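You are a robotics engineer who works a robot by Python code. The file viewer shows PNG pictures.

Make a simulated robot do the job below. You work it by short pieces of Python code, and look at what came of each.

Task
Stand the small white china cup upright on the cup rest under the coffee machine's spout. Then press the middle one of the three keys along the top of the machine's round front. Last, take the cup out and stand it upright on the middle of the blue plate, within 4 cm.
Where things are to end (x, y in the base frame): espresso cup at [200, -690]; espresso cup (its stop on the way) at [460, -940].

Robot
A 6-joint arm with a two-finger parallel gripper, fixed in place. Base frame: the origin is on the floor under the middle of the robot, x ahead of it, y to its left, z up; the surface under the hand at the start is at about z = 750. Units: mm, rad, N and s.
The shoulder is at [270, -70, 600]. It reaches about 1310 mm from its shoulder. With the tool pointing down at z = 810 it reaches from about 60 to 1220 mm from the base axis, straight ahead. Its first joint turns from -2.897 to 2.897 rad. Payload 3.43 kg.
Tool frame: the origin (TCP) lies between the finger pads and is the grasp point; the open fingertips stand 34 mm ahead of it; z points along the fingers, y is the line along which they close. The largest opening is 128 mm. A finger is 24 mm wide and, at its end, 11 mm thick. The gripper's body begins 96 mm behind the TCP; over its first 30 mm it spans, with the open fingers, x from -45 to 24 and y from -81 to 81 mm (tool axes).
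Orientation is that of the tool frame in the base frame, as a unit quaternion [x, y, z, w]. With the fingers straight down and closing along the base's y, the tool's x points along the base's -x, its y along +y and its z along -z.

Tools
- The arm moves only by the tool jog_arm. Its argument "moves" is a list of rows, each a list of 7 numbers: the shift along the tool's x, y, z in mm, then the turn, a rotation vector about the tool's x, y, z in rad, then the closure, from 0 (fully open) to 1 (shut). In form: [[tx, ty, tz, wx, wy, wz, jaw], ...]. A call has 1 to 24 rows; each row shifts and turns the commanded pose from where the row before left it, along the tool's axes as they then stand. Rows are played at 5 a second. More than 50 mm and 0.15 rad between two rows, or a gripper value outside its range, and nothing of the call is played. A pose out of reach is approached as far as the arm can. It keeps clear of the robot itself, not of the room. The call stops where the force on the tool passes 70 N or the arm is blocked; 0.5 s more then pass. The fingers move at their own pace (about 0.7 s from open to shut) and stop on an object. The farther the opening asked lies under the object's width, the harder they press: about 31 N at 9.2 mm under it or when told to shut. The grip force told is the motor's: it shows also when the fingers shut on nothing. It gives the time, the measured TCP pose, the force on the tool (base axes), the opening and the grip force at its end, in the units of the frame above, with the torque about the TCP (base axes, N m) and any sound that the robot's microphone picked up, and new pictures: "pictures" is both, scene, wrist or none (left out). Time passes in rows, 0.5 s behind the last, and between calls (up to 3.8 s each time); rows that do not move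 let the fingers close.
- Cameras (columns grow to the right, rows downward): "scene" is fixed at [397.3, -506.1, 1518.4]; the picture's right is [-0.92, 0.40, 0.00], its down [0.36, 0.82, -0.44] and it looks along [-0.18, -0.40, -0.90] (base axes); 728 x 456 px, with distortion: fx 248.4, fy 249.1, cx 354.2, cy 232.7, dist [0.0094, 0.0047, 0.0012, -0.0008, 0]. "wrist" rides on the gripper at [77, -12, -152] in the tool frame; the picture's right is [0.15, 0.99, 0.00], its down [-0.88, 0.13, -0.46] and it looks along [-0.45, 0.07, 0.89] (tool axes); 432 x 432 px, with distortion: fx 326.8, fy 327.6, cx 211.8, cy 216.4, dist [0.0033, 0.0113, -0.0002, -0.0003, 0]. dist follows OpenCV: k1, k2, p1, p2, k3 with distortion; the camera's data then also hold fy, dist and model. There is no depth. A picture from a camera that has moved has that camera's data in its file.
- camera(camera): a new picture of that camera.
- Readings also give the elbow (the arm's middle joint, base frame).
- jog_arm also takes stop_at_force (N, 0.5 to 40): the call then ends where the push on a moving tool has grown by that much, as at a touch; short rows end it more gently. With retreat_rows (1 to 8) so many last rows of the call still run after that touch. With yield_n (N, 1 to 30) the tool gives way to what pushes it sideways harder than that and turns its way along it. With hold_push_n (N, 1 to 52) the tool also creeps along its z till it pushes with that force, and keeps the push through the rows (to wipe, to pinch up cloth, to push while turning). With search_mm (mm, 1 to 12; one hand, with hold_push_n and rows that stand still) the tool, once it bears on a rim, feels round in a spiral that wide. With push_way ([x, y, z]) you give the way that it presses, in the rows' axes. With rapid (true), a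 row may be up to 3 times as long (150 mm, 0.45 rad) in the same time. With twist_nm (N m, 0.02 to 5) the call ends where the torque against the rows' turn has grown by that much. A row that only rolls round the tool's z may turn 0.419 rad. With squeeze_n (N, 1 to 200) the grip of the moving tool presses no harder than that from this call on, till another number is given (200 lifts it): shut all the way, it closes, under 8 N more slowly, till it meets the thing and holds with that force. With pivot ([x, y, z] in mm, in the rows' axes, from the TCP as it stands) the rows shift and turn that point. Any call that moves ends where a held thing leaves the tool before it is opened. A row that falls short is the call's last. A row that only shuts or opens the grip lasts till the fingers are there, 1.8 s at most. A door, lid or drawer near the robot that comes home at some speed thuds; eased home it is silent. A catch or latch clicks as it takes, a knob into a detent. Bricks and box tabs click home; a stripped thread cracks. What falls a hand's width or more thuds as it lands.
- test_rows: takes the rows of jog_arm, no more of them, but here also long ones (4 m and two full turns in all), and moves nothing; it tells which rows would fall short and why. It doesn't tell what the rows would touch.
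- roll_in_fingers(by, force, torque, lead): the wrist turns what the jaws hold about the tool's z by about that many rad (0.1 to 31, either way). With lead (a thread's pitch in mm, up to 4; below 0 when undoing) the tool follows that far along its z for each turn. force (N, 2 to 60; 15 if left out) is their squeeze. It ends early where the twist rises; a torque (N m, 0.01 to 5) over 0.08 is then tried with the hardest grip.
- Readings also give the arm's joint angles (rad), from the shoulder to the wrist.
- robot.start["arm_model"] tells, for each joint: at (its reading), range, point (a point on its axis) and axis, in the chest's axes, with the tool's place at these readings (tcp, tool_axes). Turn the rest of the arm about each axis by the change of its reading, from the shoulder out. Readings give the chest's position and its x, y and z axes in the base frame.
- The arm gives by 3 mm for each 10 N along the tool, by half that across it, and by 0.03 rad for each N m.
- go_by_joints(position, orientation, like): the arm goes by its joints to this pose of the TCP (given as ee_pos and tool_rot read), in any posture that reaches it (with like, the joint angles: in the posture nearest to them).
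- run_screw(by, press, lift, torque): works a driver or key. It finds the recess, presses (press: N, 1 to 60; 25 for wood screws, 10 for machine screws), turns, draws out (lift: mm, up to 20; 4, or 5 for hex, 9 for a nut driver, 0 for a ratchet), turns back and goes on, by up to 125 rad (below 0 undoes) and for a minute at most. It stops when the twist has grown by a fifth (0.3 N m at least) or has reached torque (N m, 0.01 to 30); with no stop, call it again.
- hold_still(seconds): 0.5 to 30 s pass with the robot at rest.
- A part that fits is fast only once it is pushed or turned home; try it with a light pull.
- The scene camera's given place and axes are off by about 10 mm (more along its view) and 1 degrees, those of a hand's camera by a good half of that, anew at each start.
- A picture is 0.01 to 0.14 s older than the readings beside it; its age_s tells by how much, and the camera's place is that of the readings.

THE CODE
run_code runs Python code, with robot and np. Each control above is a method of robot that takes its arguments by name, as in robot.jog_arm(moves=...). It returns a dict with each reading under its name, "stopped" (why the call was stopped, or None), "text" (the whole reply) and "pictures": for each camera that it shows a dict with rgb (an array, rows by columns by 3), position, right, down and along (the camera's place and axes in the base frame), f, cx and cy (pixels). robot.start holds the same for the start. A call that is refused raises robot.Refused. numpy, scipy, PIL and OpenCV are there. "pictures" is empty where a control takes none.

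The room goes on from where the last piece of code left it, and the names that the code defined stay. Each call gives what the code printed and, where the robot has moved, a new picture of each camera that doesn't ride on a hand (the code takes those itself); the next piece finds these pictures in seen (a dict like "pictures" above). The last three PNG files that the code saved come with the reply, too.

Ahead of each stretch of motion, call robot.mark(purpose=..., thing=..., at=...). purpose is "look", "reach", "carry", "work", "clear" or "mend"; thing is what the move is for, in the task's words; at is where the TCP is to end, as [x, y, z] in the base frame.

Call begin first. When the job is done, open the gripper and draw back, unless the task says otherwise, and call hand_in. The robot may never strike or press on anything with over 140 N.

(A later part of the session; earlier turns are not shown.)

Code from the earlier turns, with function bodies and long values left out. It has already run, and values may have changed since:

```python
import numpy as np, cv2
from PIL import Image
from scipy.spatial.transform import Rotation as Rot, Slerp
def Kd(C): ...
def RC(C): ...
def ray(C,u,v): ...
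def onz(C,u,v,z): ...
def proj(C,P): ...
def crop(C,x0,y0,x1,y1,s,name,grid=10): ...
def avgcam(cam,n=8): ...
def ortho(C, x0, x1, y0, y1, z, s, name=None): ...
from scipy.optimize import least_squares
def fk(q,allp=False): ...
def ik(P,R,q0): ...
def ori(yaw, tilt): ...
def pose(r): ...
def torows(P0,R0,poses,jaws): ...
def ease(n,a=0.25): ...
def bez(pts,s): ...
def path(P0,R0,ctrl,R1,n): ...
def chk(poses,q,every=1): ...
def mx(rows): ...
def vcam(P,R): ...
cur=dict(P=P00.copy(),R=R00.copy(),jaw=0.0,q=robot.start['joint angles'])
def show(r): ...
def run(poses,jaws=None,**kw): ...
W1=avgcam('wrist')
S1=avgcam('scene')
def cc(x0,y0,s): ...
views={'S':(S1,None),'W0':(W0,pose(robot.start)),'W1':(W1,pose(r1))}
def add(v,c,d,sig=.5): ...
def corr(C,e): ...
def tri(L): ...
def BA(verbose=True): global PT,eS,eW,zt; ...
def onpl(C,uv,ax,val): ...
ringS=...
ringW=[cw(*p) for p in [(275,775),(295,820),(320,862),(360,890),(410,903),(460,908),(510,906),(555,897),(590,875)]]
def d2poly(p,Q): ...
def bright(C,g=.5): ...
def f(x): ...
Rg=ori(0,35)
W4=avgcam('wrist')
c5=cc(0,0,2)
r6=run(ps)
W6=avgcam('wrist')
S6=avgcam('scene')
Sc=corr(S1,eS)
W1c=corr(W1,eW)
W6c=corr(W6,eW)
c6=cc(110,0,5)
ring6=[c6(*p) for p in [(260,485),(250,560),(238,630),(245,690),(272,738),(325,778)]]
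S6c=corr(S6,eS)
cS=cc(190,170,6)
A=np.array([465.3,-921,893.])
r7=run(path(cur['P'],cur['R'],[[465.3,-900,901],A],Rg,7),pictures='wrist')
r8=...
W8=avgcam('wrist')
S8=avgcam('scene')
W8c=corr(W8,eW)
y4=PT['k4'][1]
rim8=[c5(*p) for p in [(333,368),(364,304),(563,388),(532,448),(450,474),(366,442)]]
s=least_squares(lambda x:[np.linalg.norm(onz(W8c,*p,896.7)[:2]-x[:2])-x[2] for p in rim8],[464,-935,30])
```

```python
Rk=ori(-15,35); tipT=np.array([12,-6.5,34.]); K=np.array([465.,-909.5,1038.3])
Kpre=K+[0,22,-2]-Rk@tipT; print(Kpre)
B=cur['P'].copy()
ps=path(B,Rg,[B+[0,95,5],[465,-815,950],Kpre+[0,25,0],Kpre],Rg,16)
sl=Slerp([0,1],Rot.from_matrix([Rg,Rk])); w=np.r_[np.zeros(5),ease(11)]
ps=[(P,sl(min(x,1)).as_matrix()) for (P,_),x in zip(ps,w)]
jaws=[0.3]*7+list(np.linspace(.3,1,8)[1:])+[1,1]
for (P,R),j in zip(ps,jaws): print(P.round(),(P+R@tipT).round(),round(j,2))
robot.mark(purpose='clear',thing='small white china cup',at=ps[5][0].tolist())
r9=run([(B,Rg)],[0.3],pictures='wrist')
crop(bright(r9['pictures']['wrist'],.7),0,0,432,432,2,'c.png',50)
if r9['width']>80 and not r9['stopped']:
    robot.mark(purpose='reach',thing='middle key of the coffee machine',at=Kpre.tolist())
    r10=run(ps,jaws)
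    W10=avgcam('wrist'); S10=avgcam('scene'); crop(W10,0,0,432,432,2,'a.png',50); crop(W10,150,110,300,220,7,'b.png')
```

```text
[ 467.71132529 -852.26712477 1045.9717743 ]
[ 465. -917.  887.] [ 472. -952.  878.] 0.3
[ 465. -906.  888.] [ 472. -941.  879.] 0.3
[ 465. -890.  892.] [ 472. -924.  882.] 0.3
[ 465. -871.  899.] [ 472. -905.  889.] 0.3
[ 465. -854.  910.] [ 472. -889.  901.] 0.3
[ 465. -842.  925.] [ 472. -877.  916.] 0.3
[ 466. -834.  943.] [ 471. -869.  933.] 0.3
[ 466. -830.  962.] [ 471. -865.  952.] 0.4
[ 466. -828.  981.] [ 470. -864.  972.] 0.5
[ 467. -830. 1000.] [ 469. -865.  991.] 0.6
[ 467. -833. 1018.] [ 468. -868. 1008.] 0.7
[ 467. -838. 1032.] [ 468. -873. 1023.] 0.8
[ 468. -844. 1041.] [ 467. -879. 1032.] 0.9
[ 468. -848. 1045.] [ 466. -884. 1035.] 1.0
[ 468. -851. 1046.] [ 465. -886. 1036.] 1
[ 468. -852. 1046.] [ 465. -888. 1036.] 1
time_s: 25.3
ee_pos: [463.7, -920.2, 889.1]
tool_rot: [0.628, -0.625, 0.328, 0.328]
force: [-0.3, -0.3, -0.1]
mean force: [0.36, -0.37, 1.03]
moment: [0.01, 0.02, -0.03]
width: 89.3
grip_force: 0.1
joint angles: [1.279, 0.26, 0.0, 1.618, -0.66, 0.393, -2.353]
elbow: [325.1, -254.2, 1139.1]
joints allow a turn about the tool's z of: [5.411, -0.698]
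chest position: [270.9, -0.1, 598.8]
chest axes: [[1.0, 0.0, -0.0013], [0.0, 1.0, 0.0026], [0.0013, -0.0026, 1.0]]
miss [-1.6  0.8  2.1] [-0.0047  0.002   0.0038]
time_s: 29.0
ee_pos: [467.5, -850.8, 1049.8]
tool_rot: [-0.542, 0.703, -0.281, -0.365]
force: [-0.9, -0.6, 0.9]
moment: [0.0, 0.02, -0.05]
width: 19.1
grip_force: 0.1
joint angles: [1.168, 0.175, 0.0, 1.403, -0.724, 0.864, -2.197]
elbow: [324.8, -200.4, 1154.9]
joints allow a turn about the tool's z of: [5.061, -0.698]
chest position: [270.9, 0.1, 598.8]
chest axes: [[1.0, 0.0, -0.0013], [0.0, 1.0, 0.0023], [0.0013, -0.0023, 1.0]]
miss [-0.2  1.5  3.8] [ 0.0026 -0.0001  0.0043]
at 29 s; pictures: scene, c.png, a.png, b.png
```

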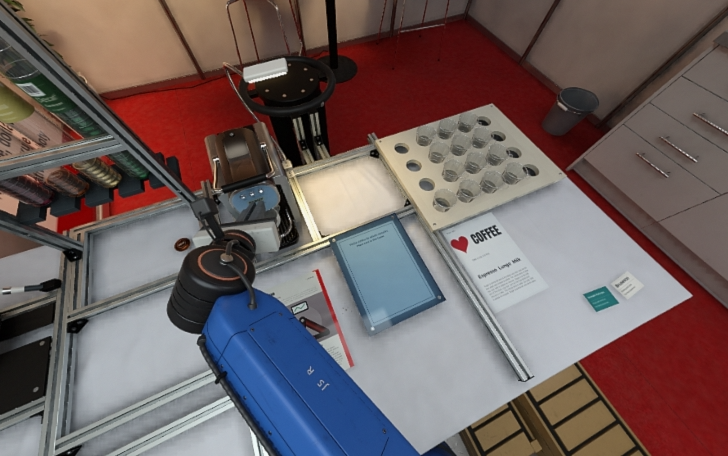

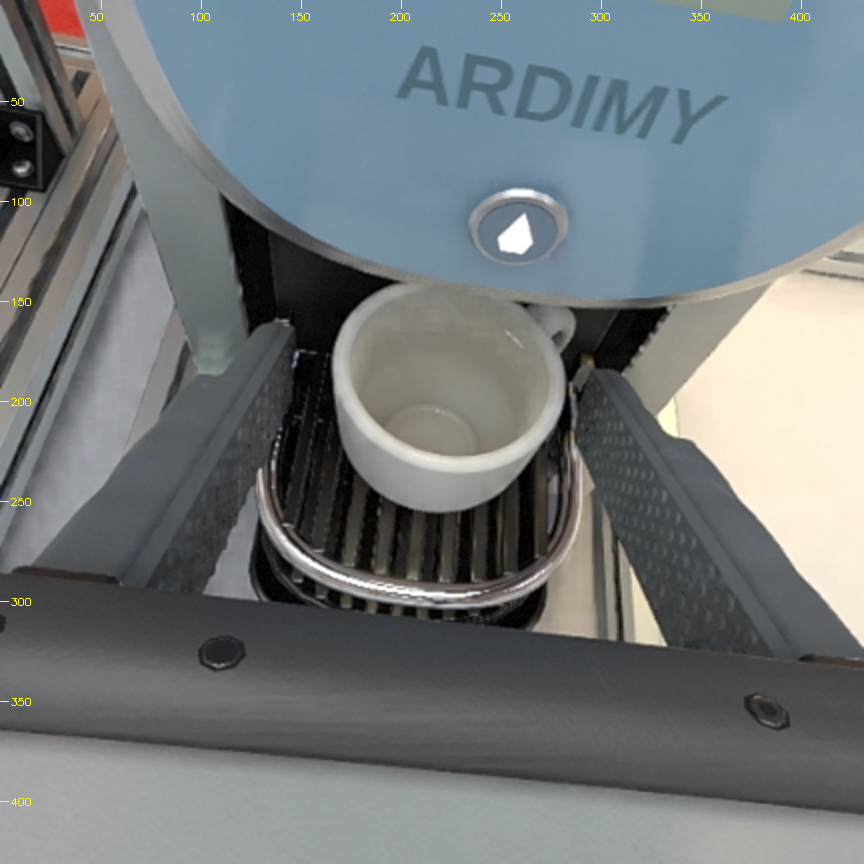

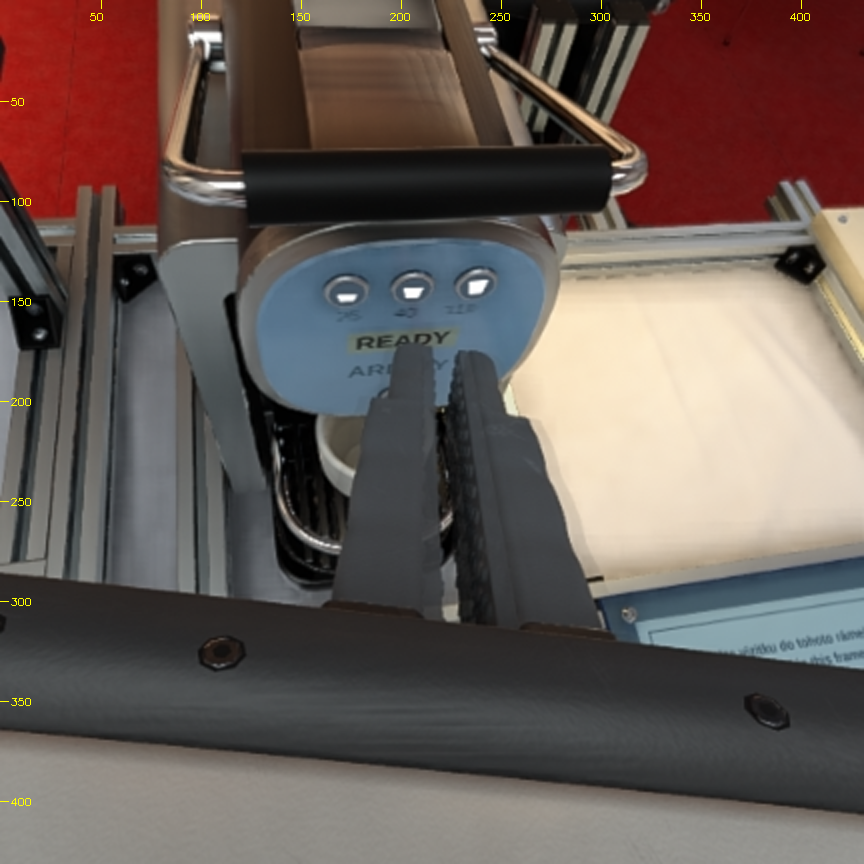

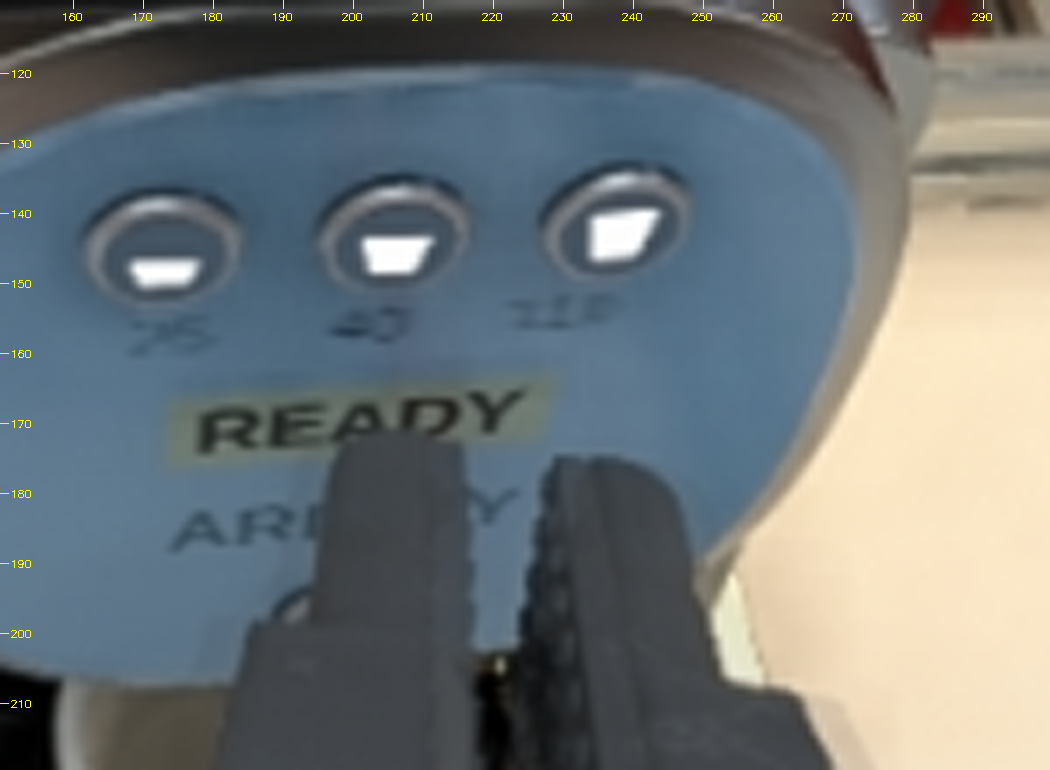

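```python
c7=cc(150,110,7)
views['W10']=(W10,pose(r10))
add('W10',c7,dict(k1=(164,255),k2=(395,240),k3=(616,228)),.6); add('W10',c5,dict(b1=(39,333),sTL=(629,614)),1.2)
BA(False); print({k:PT[k].round(1) for k in ('k1','k2','k3','k4','rdy')})
W11=avgcam('wrist'); W11c=corr(W11,eW); print(W11['position'],W10['position'])
P10,R10=pose(r10); print('tip',P10+R10@tipT, proj(W11c,[P10+R10@tipT,P10+R10@[12,0,34]]))
print('key by ray',onpl(corr(W10,eW),c7(395,240),1,PT['k2'][1]))
crop(W11,150,110,300,220,7,'b.png')
```

```text
eS [ 8.3388 -0.5741  0.8903 -0.0106 -0.0121  0.0065] eW [-5.6756  1.1683 -0.0916 -0.007   0.0019 -0.003 ] zt 747.6 rms 0.37
sd [1.4403 2.1795 1.1246 0.0029 0.0019 0.0016 0.5321 0.4982 0.7291 0.0009 0.0012 0.0016 1.5432]
tool res [ 0.5 -0.1  0.3  0.7 -0.2 -1.3 -0.4  0.3 -0.3 -0.2  0.3  0.   0.   0.9]
big []
{'k1': array([ 486. , -908.8, 1038.5]), 'k2': array([ 465.1, -909. , 1038.5]), 'k3': array([ 444.3, -908.7, 1038.7]), 'k4': array([ 464.8, -910.9,  970.8]), 'rdy': array([ 465.2, -910.5, 1008.5])}
[ 499.3 -775.3 1199.7] [ 499.3 -775.3 1199.7]
tip [ 464.94099388 -886.01843677 1040.0345917 ] [[212.70135644 171.88387825]
 [223.4174302  173.37211719]]
key by ray [ 465.0084341  -908.99929754 1038.38768608]
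at 29 s; pictures: b.png
```

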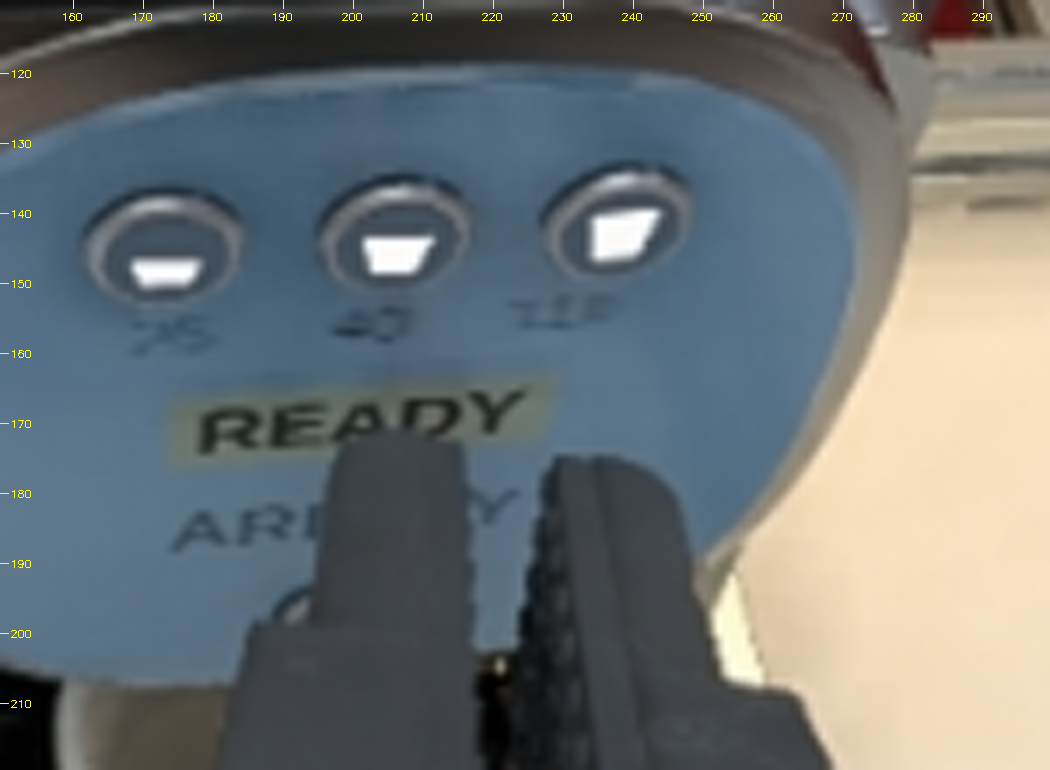

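```python
K2=cur['P']+[0,-14,-1.2]
robot.mark(purpose='reach',thing='middle key of the coffee machine',at=K2.tolist())
r11=run([(cur['P']*.4+K2*.6,Rk),(K2,Rk)],1.0)
W11=avgcam('wrist'); crop(W11,150,110,300,220,7,'b.png')
P11,R11=pose(r11); print('tip',P11+R11@tipT)
```

```text
time_s: 30.8
ee_pos: [466.3, -864.7, 1047.2]
tool_rot: [-0.541, 0.703, -0.28, -0.367]
force: [0.7, 0.4, 0.4]
moment: [0.01, -0.01, 0.0]
width: 0.1
grip_force: 2.6
joint angles: [1.176, 0.197, 0.0, 1.379, -0.723, 0.86, -2.208]
elbow: [328.3, -217.2, 1152.7]
joints allow a turn about the tool's z of: [5.236, -0.698]
chest position: [270.9, -0.0, 598.8]
chest axes: [[1.0, 0.0, -0.0013], [0.0, 1.0, 0.0024], [0.0013, -0.0024, 1.0]]
miss [-1.4  1.6  2.4] [0.0012 0.0032 0.001 ]
tip [ 463.59372617 -899.92437821 1037.49591521]
at 31 s; pictures: scene, b.png
```

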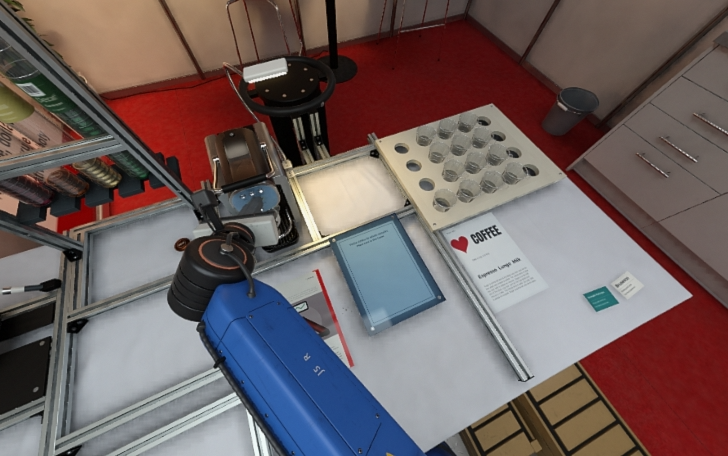

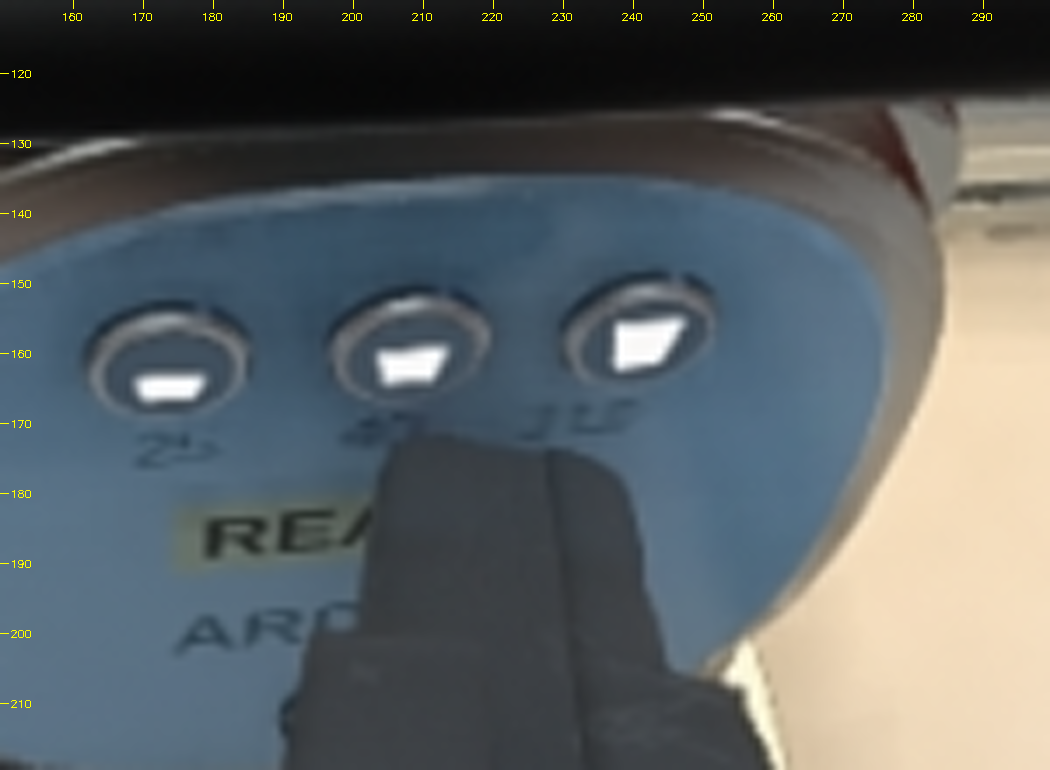

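```python
p=cur['P']+[1.2,-4,0.8]; ps=[(p,Rk)]+[(p+[0,-1.5*i,0],Rk) for i in range(1,10)]
e=ps[-1][0]; ps+=[(e+[0,15,0],Rk),(e+[0,35,0],Rk)]
robot.mark(purpose='work',thing='middle key of the coffee machine',at=(p+[0,-8,0]).tolist())
r12=run(ps,1.0,stop_at_force=7,retreat_rows=2,pictures='wrist')
W12=avgcam('wrist'); crop(W12,0,0,432,432,2,'a.png',50); crop(W12,130,100,290,250,6,'b.png')
```

```text
time_s: 34.3
ee_pos: [467.1, -839.0, 1048.3]
tool_rot: [-0.541, 0.703, -0.28, -0.367]
force: [0.0, -0.3, -0.3]
moment: [0.02, -0.02, 0.03]
width: 0.1
grip_force: 2.4
joint angles: [1.157, 0.155, 0.0, 1.433, -0.74, 0.864, -2.178]
elbow: [323.1, -192.2, 1158.9]
joints allow a turn about the tool's z of: [5.061, -0.698]
a touch in row 7; it went on from row 11
chest position: [270.9, 0.1, 598.8]
chest axes: [[1.0, 0.0001, -0.0013], [-0.0001, 1.0, 0.0022], [0.0013, -0.0022, 1.0]]
heard: click
miss [-1.8  9.8  2.7] [0.0012 0.0032 0.001 ]
at 36 s; pictures: scene, a.png, b.png
```

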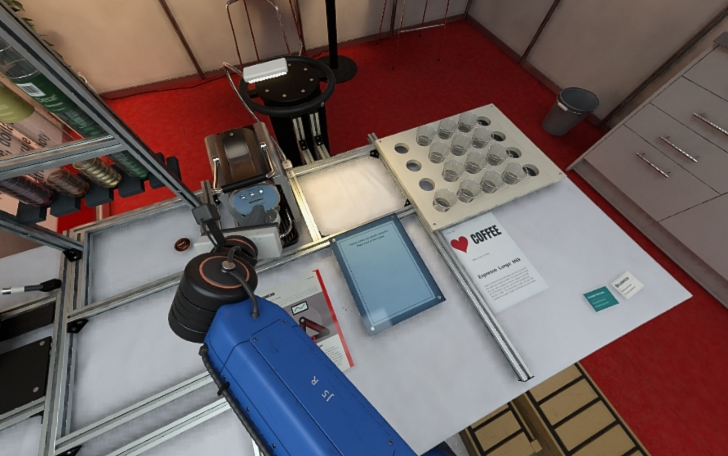

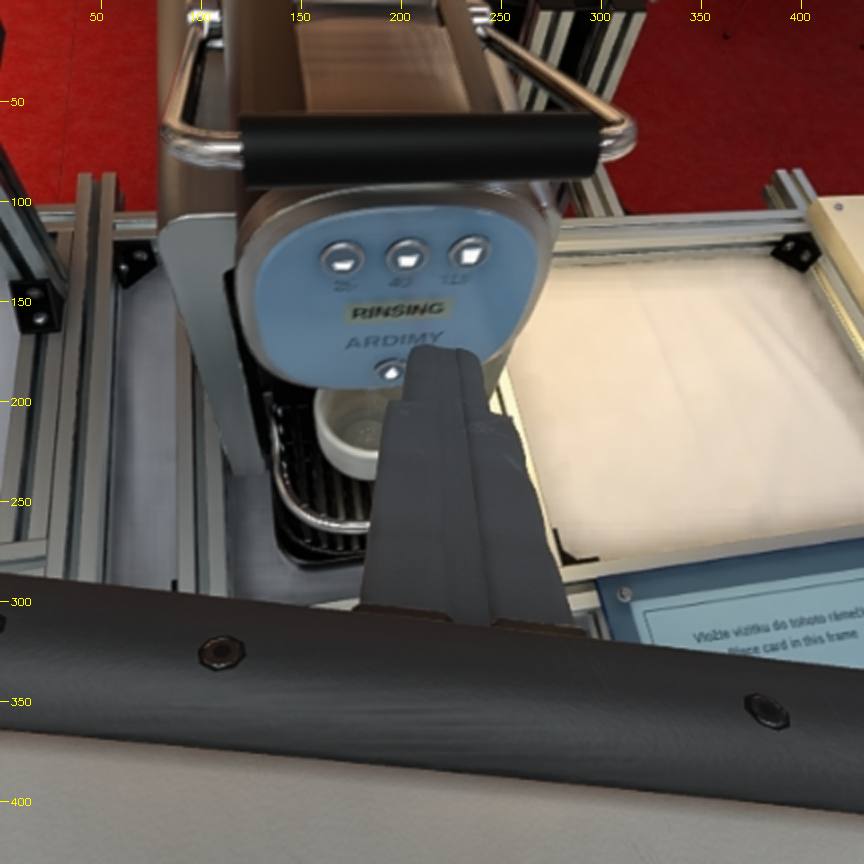

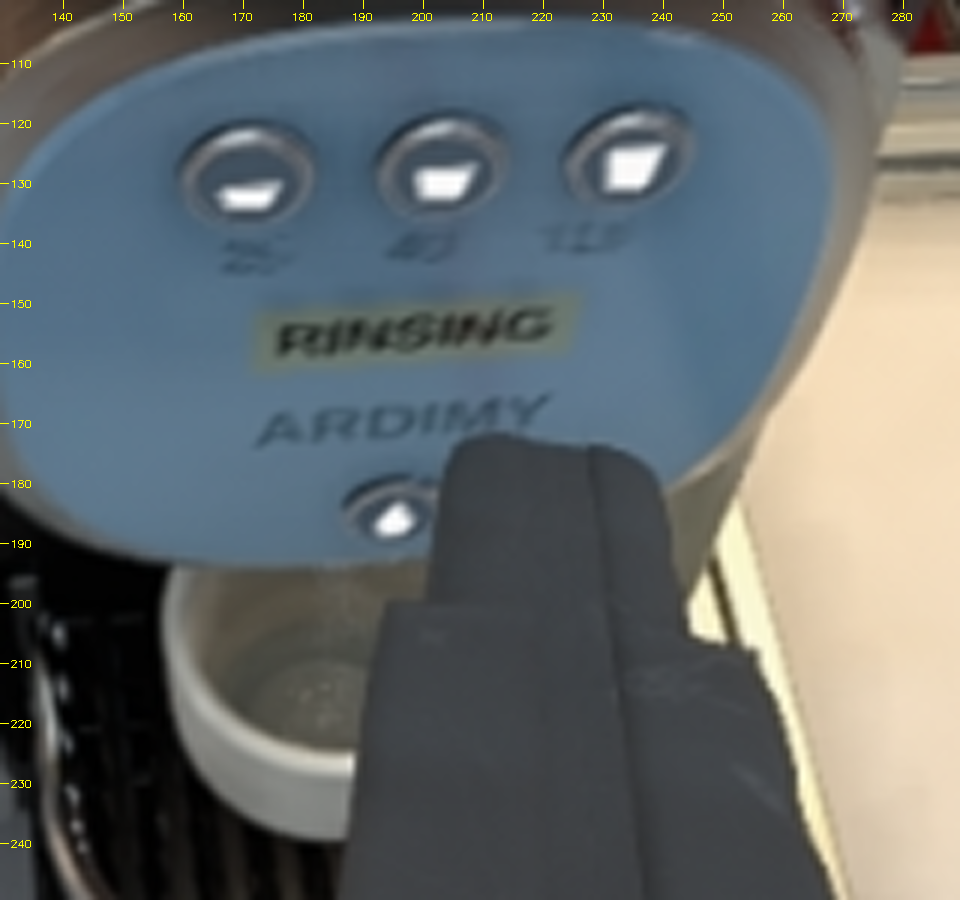

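```python
r13=robot.hold_still(seconds=4); print(r13['text'])
W13=avgcam('wrist',3); crop(W13,130,100,290,250,6,'b.png')
```

```text
time_s: 44.5
ee_pos: [467.4, -840.2, 1048.7]
tool_rot: [-0.541, 0.703, -0.28, -0.367]
force: [0.3, -0.3, 0.1]
mean force: [-0.03, -0.09, 0.07]
moment: [0.01, -0.03, 0.04]
width: 0.1
grip_force: 2.0
joint angles: [1.157, 0.155, 0.0, 1.433, -0.738, 0.864, -2.18]
elbow: [323.1, -192.2, 1158.9]
chest position: [270.9, 0.1, 598.8]
chest axes: [[1.0, 0.0, -0.0013], [0.0, 1.0, 0.0022], [0.0013, -0.0022, 1.0]]
at 44 s; pictures: scene, b.png
```

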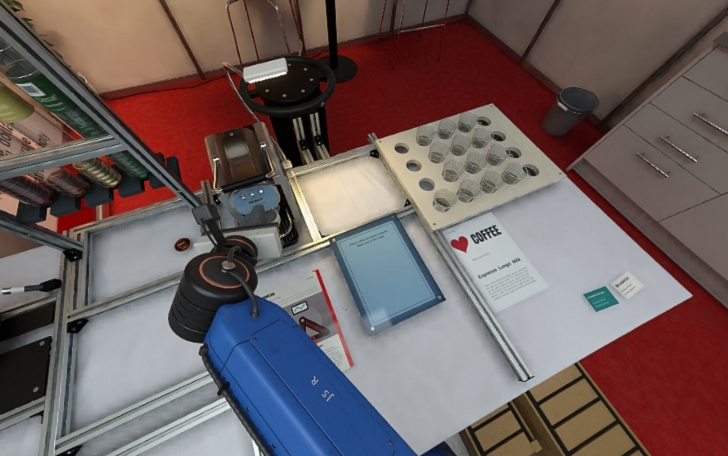

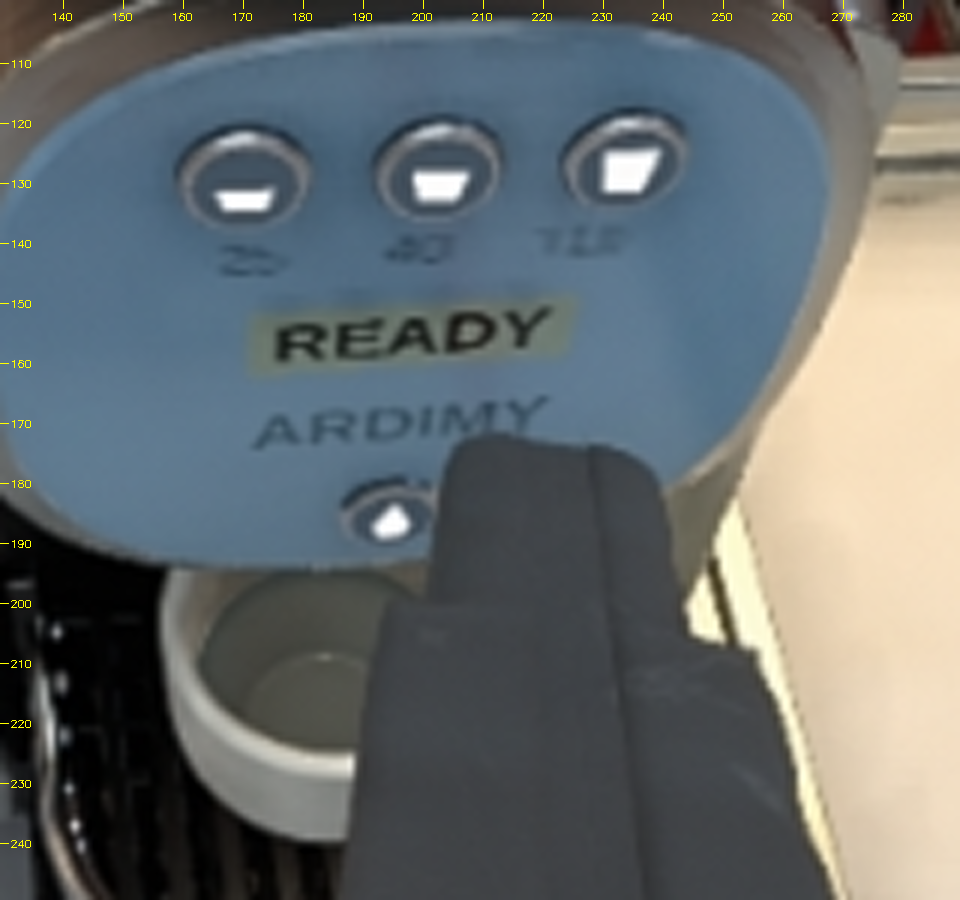

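```python
cur['P']=np.array([cur['P'][0],-841.4,cur['P'][2]])
B2=B+[0.6,0,0]
ps=path(cur['P'],Rk,[[466,-820,970],B2+[0,100,5],B2],Rk,16)
sl=Slerp([0,1],Rot.from_matrix([Rk,Rg])); w=np.r_[ease(10),np.ones(6)]
ps=[(P,sl(min(x,1)).as_matrix()) for (P,_),x in zip(ps,w)]
jaws=[.8,.6,.4]+[.3]*13
for (P,R),j in zip(ps,jaws): print(P.round(),(P+R@tipT).round(),round(j,2))
robot.mark(purpose='reach',thing='small white china cup',at=B2.tolist())
r14=run(ps,jaws)
W14=avgcam('wrist'); crop(bright(W14,.7),0,0,432,432,2,'a.png',50)
Sc=corr(S1,eS); cA=cc(250,200,5)
for z in (778,783,788):
    cs_=np.array([onz(Sc,*cA(*p),z) for p in [(393,197),(724,64),(982,500),(598,686)]]); print(z,cs_[:,:2].round().tolist(),cs_.mean(0).round(1))
```

```text
[ 469. -841. 1043.] [ 466. -876. 1034.] 0.8
[ 469. -839. 1036.] [ 467. -874. 1026.] 0.6
[ 468. -836. 1024.] [ 468. -871. 1015.] 0.4
[ 468. -833. 1008.] [ 468. -868.  998.] 0.3
[ 467. -831.  990.] [ 469. -866.  980.] 0.3
[ 467. -830.  972.] [ 470. -866.  962.] 0.3
[ 467. -832.  955.] [ 471. -867.  946.] 0.3
[ 466. -836.  940.] [ 472. -871.  930.] 0.3
[ 466. -842.  926.] [ 472. -877.  916.] 0.3
[ 466. -851.  914.] [ 473. -886.  904.] 0.3
[ 466. -863.  903.] [ 472. -898.  894.] 0.3
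[ 466. -879.  895.] [ 472. -914.  886.] 0.3
[ 466. -895.  890.] [ 472. -930.  881.] 0.3
[ 466. -909.  888.] [ 472. -944.  878.] 0.3
[ 466. -918.  887.] [ 472. -953.  878.] 0.3
[ 466. -921.  887.] [ 472. -956.  877.] 0.3
time_s: 48.9
ee_pos: [464.7, -918.2, 889.1]
tool_rot: [-0.627, 0.628, -0.326, -0.327]
force: [0.3, -0.7, -0.5]
moment: [0.0, -0.02, 0.02]
width: 89.1
grip_force: 0.0
joint angles: [1.276, 0.26, 0.0, 1.618, -0.663, 0.401, -2.344]
elbow: [323.7, -252.4, 1140.7]
joints allow a turn about the tool's z of: [5.411, -0.698]
chest position: [270.9, -0.1, 598.8]
chest axes: [[1.0, 0.0, -0.0013], [0.0, 1.0, 0.0026], [0.0013, -0.0026, 1.0]]
miss [-1.2  2.8  2.1] [ 0.0004  0.0006 -0.0019]
778 [[319.0, -853.0], [70.0, -858.0], [70.0, -532.0], [321.0, -532.0]] [ 195.1 -693.8  778. ]
783 [[319.0, -851.0], [72.0, -855.0], [73.0, -532.0], [322.0, -531.0]] [ 196.4 -692.5  783. ]
788 [[320.0, -849.0], [75.0, -853.0], [75.0, -532.0], [322.0, -531.0]] [ 197.7 -691.2  788. ]
at 49 s; pictures: scene, a.png
```

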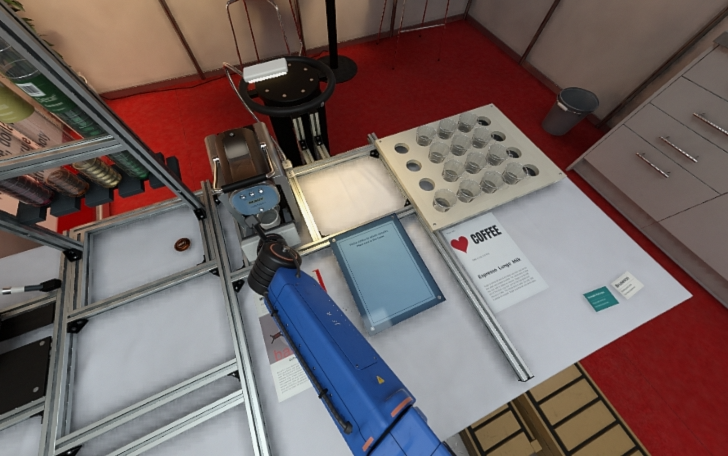

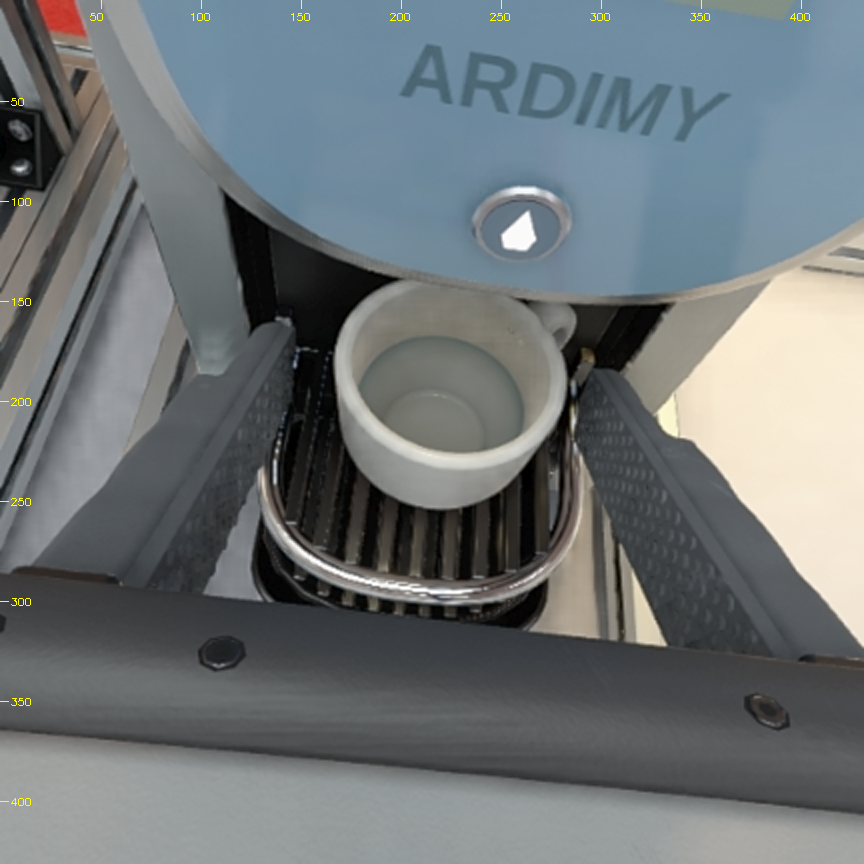

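```python
B3=B2+[-0.6,-1.2,0]
robot.mark(purpose='reach',thing='small white china cup',at=B3.tolist())
r15=run([(B3,Rg)]*2,[0.42,1.0],squeeze_n=24)
W15=avgcam('wrist'); crop(bright(W15,.7),0,0,432,432,2,'a.png',50)
yaw=-28; Rp=ori(yaw,35); hd=np.array([np.sin(np.radians(yaw)),-np.cos(np.radians(yaw)),0])
T=np.array([198,-692,850.])-16.5*hd+[1,-1,0]
from scipy.interpolate import CubicSpline
# dense curve: small lift, straight out from under the head, then round to the plate
c_a=[bez([B3,B3+[0,0,20],B3+[0,10,18],B3+[0,60,18]],s) for s in np.linspace(0,1,60)]
c_b=[bez([B3+[0,60,18],[465,-730,905],T+[60,-10,60],T],s) for s in np.linspace(0,1,200)][1:]
cv=np.array(c_a+c_b); L=np.r_[0,np.cumsum(np.linalg.norm(np.diff(cv,axis=0),axis=1))]
n=26; ss=ease(n,.35)*L[-1]; psC=[]
for s_ in ss:
    P=np.array([np.interp(s_,L,cv[:,k]) for k in range(3)]); u=np.clip((s_-70)/(L[-1]-70),0,1)
    psC.append((P,ori(yaw*u,35)))
rows=torows(cur['P'],cur['R'],psC,[1]*n); print(mx(rows)); chk(psC,cur['q'],2); print(robot.test_rows(moves=rows[:24])['text'])
```

```text
time_s: 50.8
ee_pos: [464.1, -921.3, 890.1]
tool_rot: [-0.628, 0.628, -0.325, -0.326]
force: [0.6, 0.5, 0.2]
moment: [0.01, 0.03, -0.02]
width: 60.7
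grip_force: 20.8
joint angles: [1.279, 0.264, 0.0, 1.611, -0.648, 0.405, -2.361]
elbow: [326.3, -256.4, 1139.2]
joints allow a turn about the tool's z of: [5.411, -0.698]
chest position: [270.9, -0.2, 598.8]
chest axes: [[1.0, 0.0, -0.0013], [0.0, 1.0, 0.0027], [0.0013, -0.0027, 1.0]]
miss [-1.2  0.9  3.1] [ 0.0036  0.0013 -0.0007]
(np.float64(25.1), np.float64(0.035))
0 [ 465. -922.  888.] [ 1.28  0.27  0.    1.61 -0.66  0.4  -2.35] 0.0 elbow [ 327. -259. 1139.] wrist [ 465. -717. 1032.]
2 [ 465. -919.  899.] [ 1.28  0.26 -0.    1.6  -0.64  0.41 -2.37] 0.0 elbow [ 326. -255. 1141.] wrist [ 465. -714. 1043.]
4 [ 465. -899.  905.] [ 1.27  0.23 -0.    1.64 -0.65  0.42 -2.36] 0.0 elbow [ 321. -236. 1147.] wrist [ 465. -693. 1049.]
6 [ 465. -866.  905.] [ 1.25  0.17  0.    1.71 -0.7   0.41 -2.3 ] 0.0 elbow [ 315. -206. 1156.] wrist [ 465. -660. 1049.]
8 [ 459. -822.  905.] [ 1.22  0.11  0.    1.79 -0.83  0.46 -2.13] 0.0 elbow [ 306. -170. 1164.] wrist [ 470. -617. 1049.]
10 [ 433. -779.  905.] [ 1.21  0.03 -0.    1.88 -0.91  0.51 -2.  ] 0.0 elbow [ 292. -131. 1170.] wrist [ 459. -575. 1049.]
12 [ 396. -746.  903.] [ 1.23 -0.03 -0.    1.95 -0.95  0.54 -1.93] 0.0 elbow [ 279.  -98. 1173.] wrist [ 436. -544. 1047.]
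14 [ 352. -721.  899.] [ 1.28 -0.08  0.    2.01 -0.98  0.55 -1.89] 0.0 elbow [ 270.  -71. 1174.] wrist [ 406. -523. 1043.]
16 [ 306. -703.  892.] [ 1.34 -0.11 -0.    2.06 -1.01  0.55 -1.86] 0.0 elbow [ 265.  -51. 1174.] wrist [ 373. -509. 1036.]
18 [ 265. -691.  882.] [ 1.4  -0.13  0.    2.1  -1.04  0.54 -1.83] 0.0 elbow [ 265.  -41. 1173.] wrist [ 344. -501. 1025.]
20 [ 235. -684.  869.] [ 1.45 -0.13  0.    2.13 -1.07  0.52 -1.78] 0.0 elbow [ 266.  -38. 1173.] wrist [ 322. -498. 1013.]
22 [ 216. -680.  858.] [ 1.48 -0.13 -0.    2.15 -1.11  0.51 -1.74] 0.0 elbow [ 267.  -40. 1173.] wrist [ 309. -497. 1002.]
24 [ 208. -679.  851.] [ 1.49 -0.13  0.    2.16 -1.14  0.51 -1.71] 0.0 elbow [ 267.  -42. 1173.] wrist [ 304. -497.  995.]
25 [ 207. -678.  850.] [ 1.49 -0.13  0.    2.16 -1.14  0.51 -1.7 ] 0.0 elbow [ 267.  -43. 1173.] wrist [ 303. -497.  994.]
every row is in reach
at 51 s; pictures: scene, a.png
```

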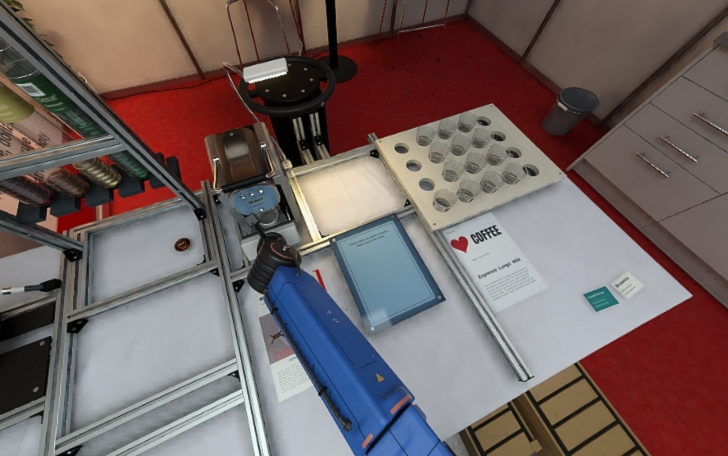

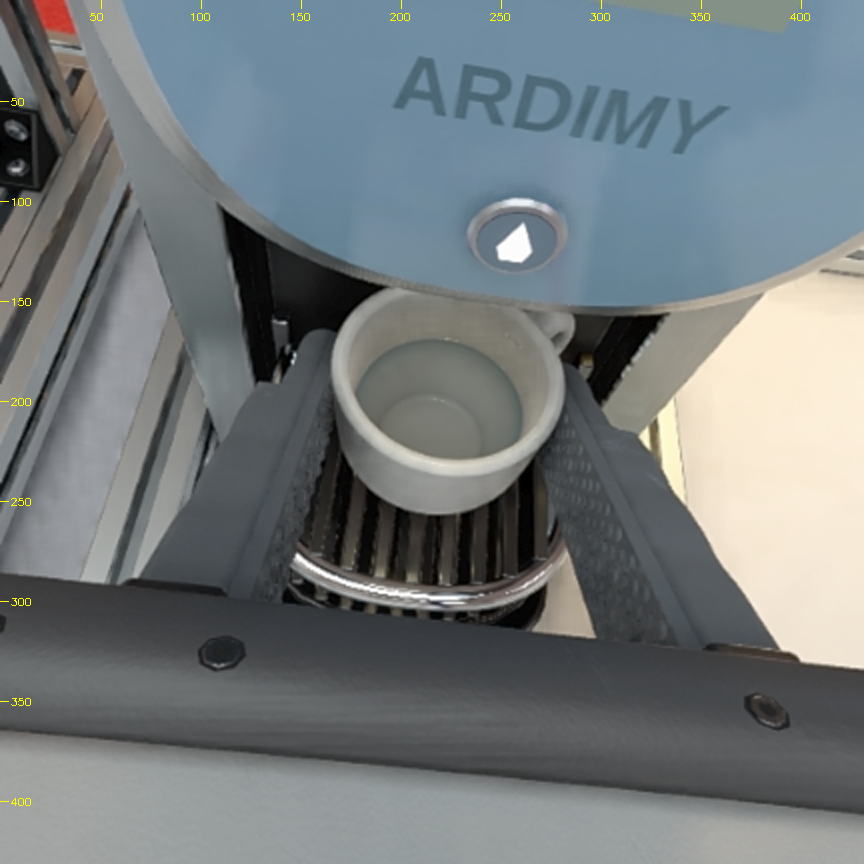

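```python
n=24; ss=ease(n,.35)*L[-1]; psC=[]
for s_ in ss:
    P=np.array([np.interp(s_,L,cv[:,k]) for k in range(3)]); u=np.clip((s_-70)/(L[-1]-70),0,1)
    psC.append((P,ori(yaw*u,35)))
robot.mark(purpose='carry',thing='small white china cup',at=[T[0],T[1],835])
r16=run(psC,1.0,pictures='wrist'); crop(r16['pictures']['wrist'],0,0,432,432,2,'b.png',50)
if not r16['stopped'] and r16['force'][2]<0.8 and r16['width']>55:
    r17=run([(T-[0,0,2*i],Rp) for i in range(1,16)],1.0,stop_at_force=3)
W17=avgcam('wrist'); crop(W17,0,0,432,432,2,'a.png',50)
```

```text
time_s: 56.0
ee_pos: [206.3, -678.6, 853.1]
tool_rot: [-0.457, 0.761, -0.236, -0.396]
force: [0.1, 0.6, -0.7]
moment: [0.02, 0.0, 0.03]
width: 60.7
grip_force: 20.9
joint angles: [1.496, -0.133, 0.0, 2.159, -1.122, 0.51, -1.726]
elbow: [270.8, -40.4, 1173.0]
joints allow a turn about the tool's z of: [4.712, -1.222]
chest position: [270.0, -0.7, 597.6]
chest axes: [[1.0, 0.0, -0.0011], [0.0, 1.0, 0.0016], [0.0011, -0.0016, 1.0]]
miss [-0.4 -0.2  3.1] [ 0.003   0.0015 -0.0019]
time_s: 58.9
ee_pos: [205.3, -677.9, 835.0]
tool_rot: [-0.457, 0.76, -0.237, -0.397]
force: [-0.4, -0.4, -0.4]
moment: [-0.01, -0.03, 0.01]
width: 60.7
grip_force: 20.7
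joint angles: [1.496, -0.122, 0.0, 2.189, -1.194, 0.49, -1.646]
elbow: [267.5, -44.4, 1176.4]
joints allow a turn about the tool's z of: [4.538, -1.396]
chest position: [270.0, -0.6, 597.6]
chest axes: [[1.0, 0.0, -0.0011], [0.0, 1.0, 0.0015], [0.0011, -0.0015, 1.0]]
stopped in row 12: the force on the tool changed by as much as was asked; the commanded pose now lies on the row's line, as far along as the tool got
miss [-1.4  0.5 15. ] [ 0.0001  0.0029 -0.0007]
at 59 s; pictures: scene, b.png, a.png
```

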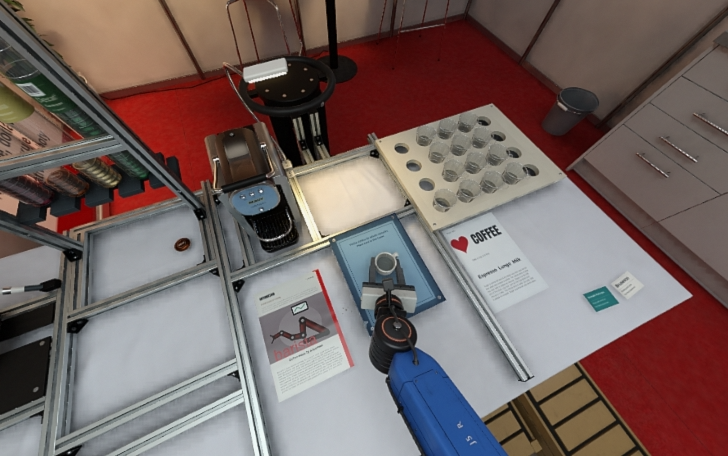

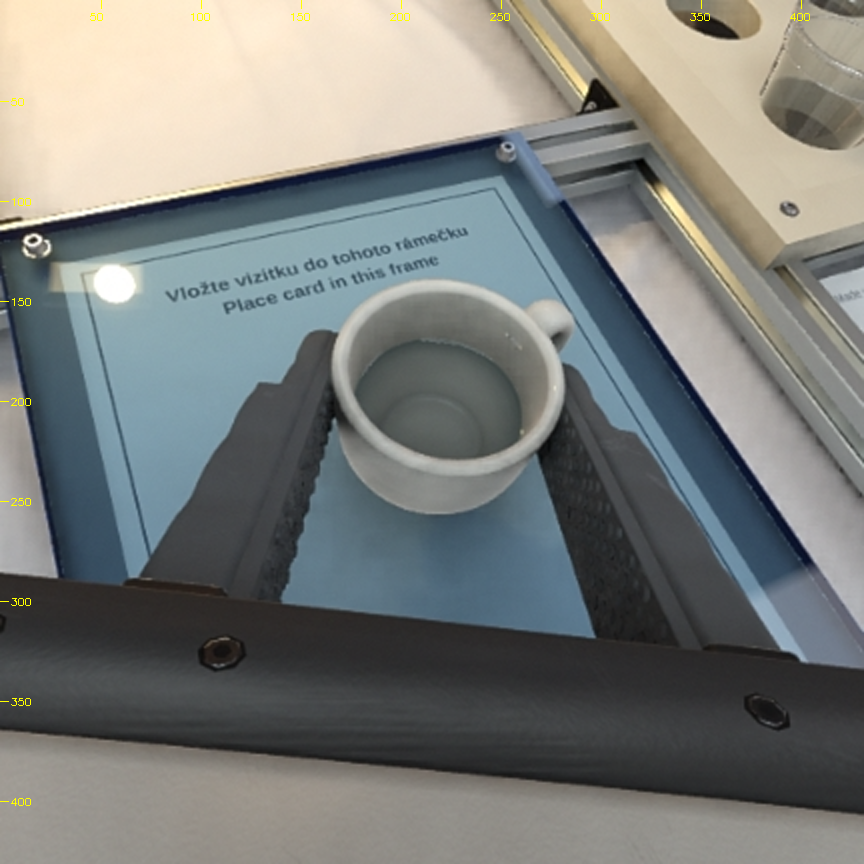

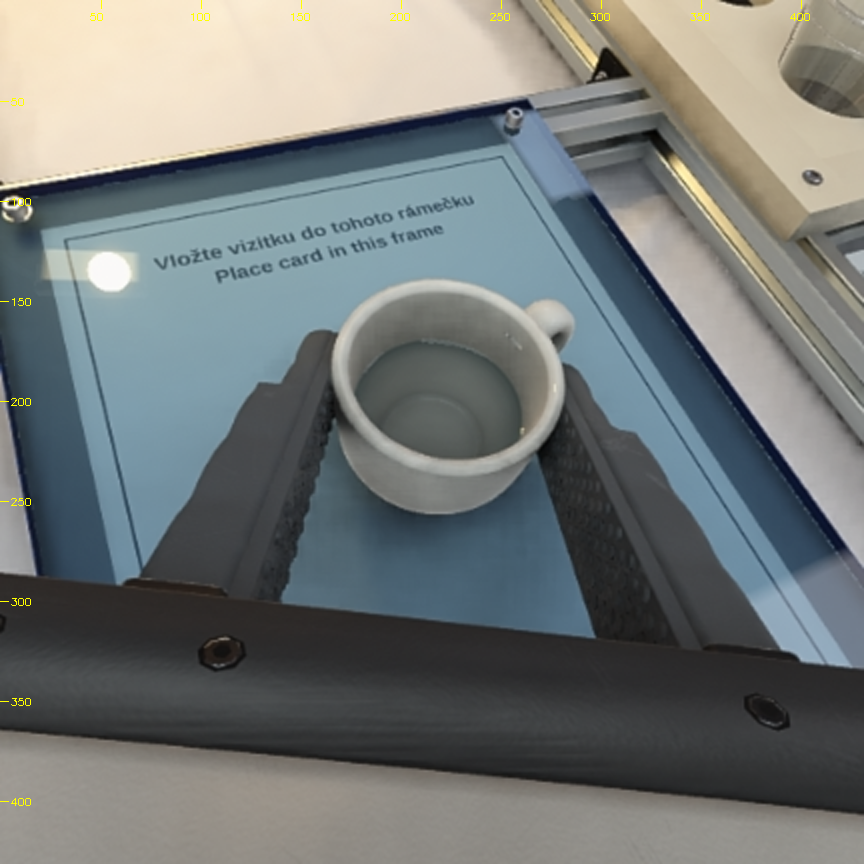

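```python
D=np.array([T[0],T[1],832.]); cur.update(P=D,R=Rp)
E=D-115*hd+[0,0,125]
robot.mark(purpose='clear',thing='small white china cup',at=E.tolist())
r18=run([(D-[0,0,0.5],Rp)],[0.3])
if r18['width']>75:
    r19=run(path(cur['P'],Rp,[D-60*hd+[0,0,35],E],Rp,9),[.3,.25,.2,.1,0,0,0,0,0])
W19=avgcam('wrist'); S19=avgcam('scene'); crop(W19,0,0,432,432,2,'a.png',50)
ortho(corr(S19,eS),50,350,-880,-500,841,2.5,'b.png')
d=np.abs(S19['rgb'].astype(int)-S1['rgb'].astype(int)).clip(0,85).astype(np.uint8)*3
Image.fromarray(d).resize((1456,912)).save('c.png')
```

```text
time_s: 59.6
ee_pos: [205.3, -678.4, 835.1]
tool_rot: [-0.457, 0.761, -0.235, -0.396]
force: [-0.4, 0.0, 0.5]
moment: [-0.02, -0.04, -0.01]
width: 89.5
grip_force: 0.1
joint angles: [1.496, -0.12, 0.0, 2.189, -1.192, 0.492, -1.649]
elbow: [269.1, -46.7, 1172.0]
joints allow a turn about the tool's z of: [4.538, -1.396]
chest position: [270.0, -0.6, 597.6]
chest axes: [[1.0, 0.0, -0.0011], [0.0, 1.0, 0.0015], [0.0011, -0.0015, 1.0]]
miss [-1.4  0.   3.6] [ 0.0045  0.0024 -0.0027]
time_s: 62.5
ee_pos: [258.8, -576.3, 958.5]
tool_rot: [-0.457, 0.76, -0.236, -0.397]
force: [-0.3, -0.3, 0.7]
moment: [0.01, 0.01, 0.0]
width: 128.0
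grip_force: 0.0
joint angles: [1.312, -0.346, 0.0, 2.11, -0.897, 0.798, -1.937]
elbow: [232.3, 79.5, 1152.3]
joints allow a turn about the tool's z of: [4.887, -1.047]
chest position: [270.0, -0.2, 597.6]
chest axes: [[1.0, 0.0, -0.0011], [0.0, 1.0, 0.0009], [0.0011, -0.0009, 1.0]]
miss [-1.9  0.6  1.5] [ 0.0016  0.0038 -0.0015]
at 63 s; pictures: scene, a.png, b.png, c.png
```

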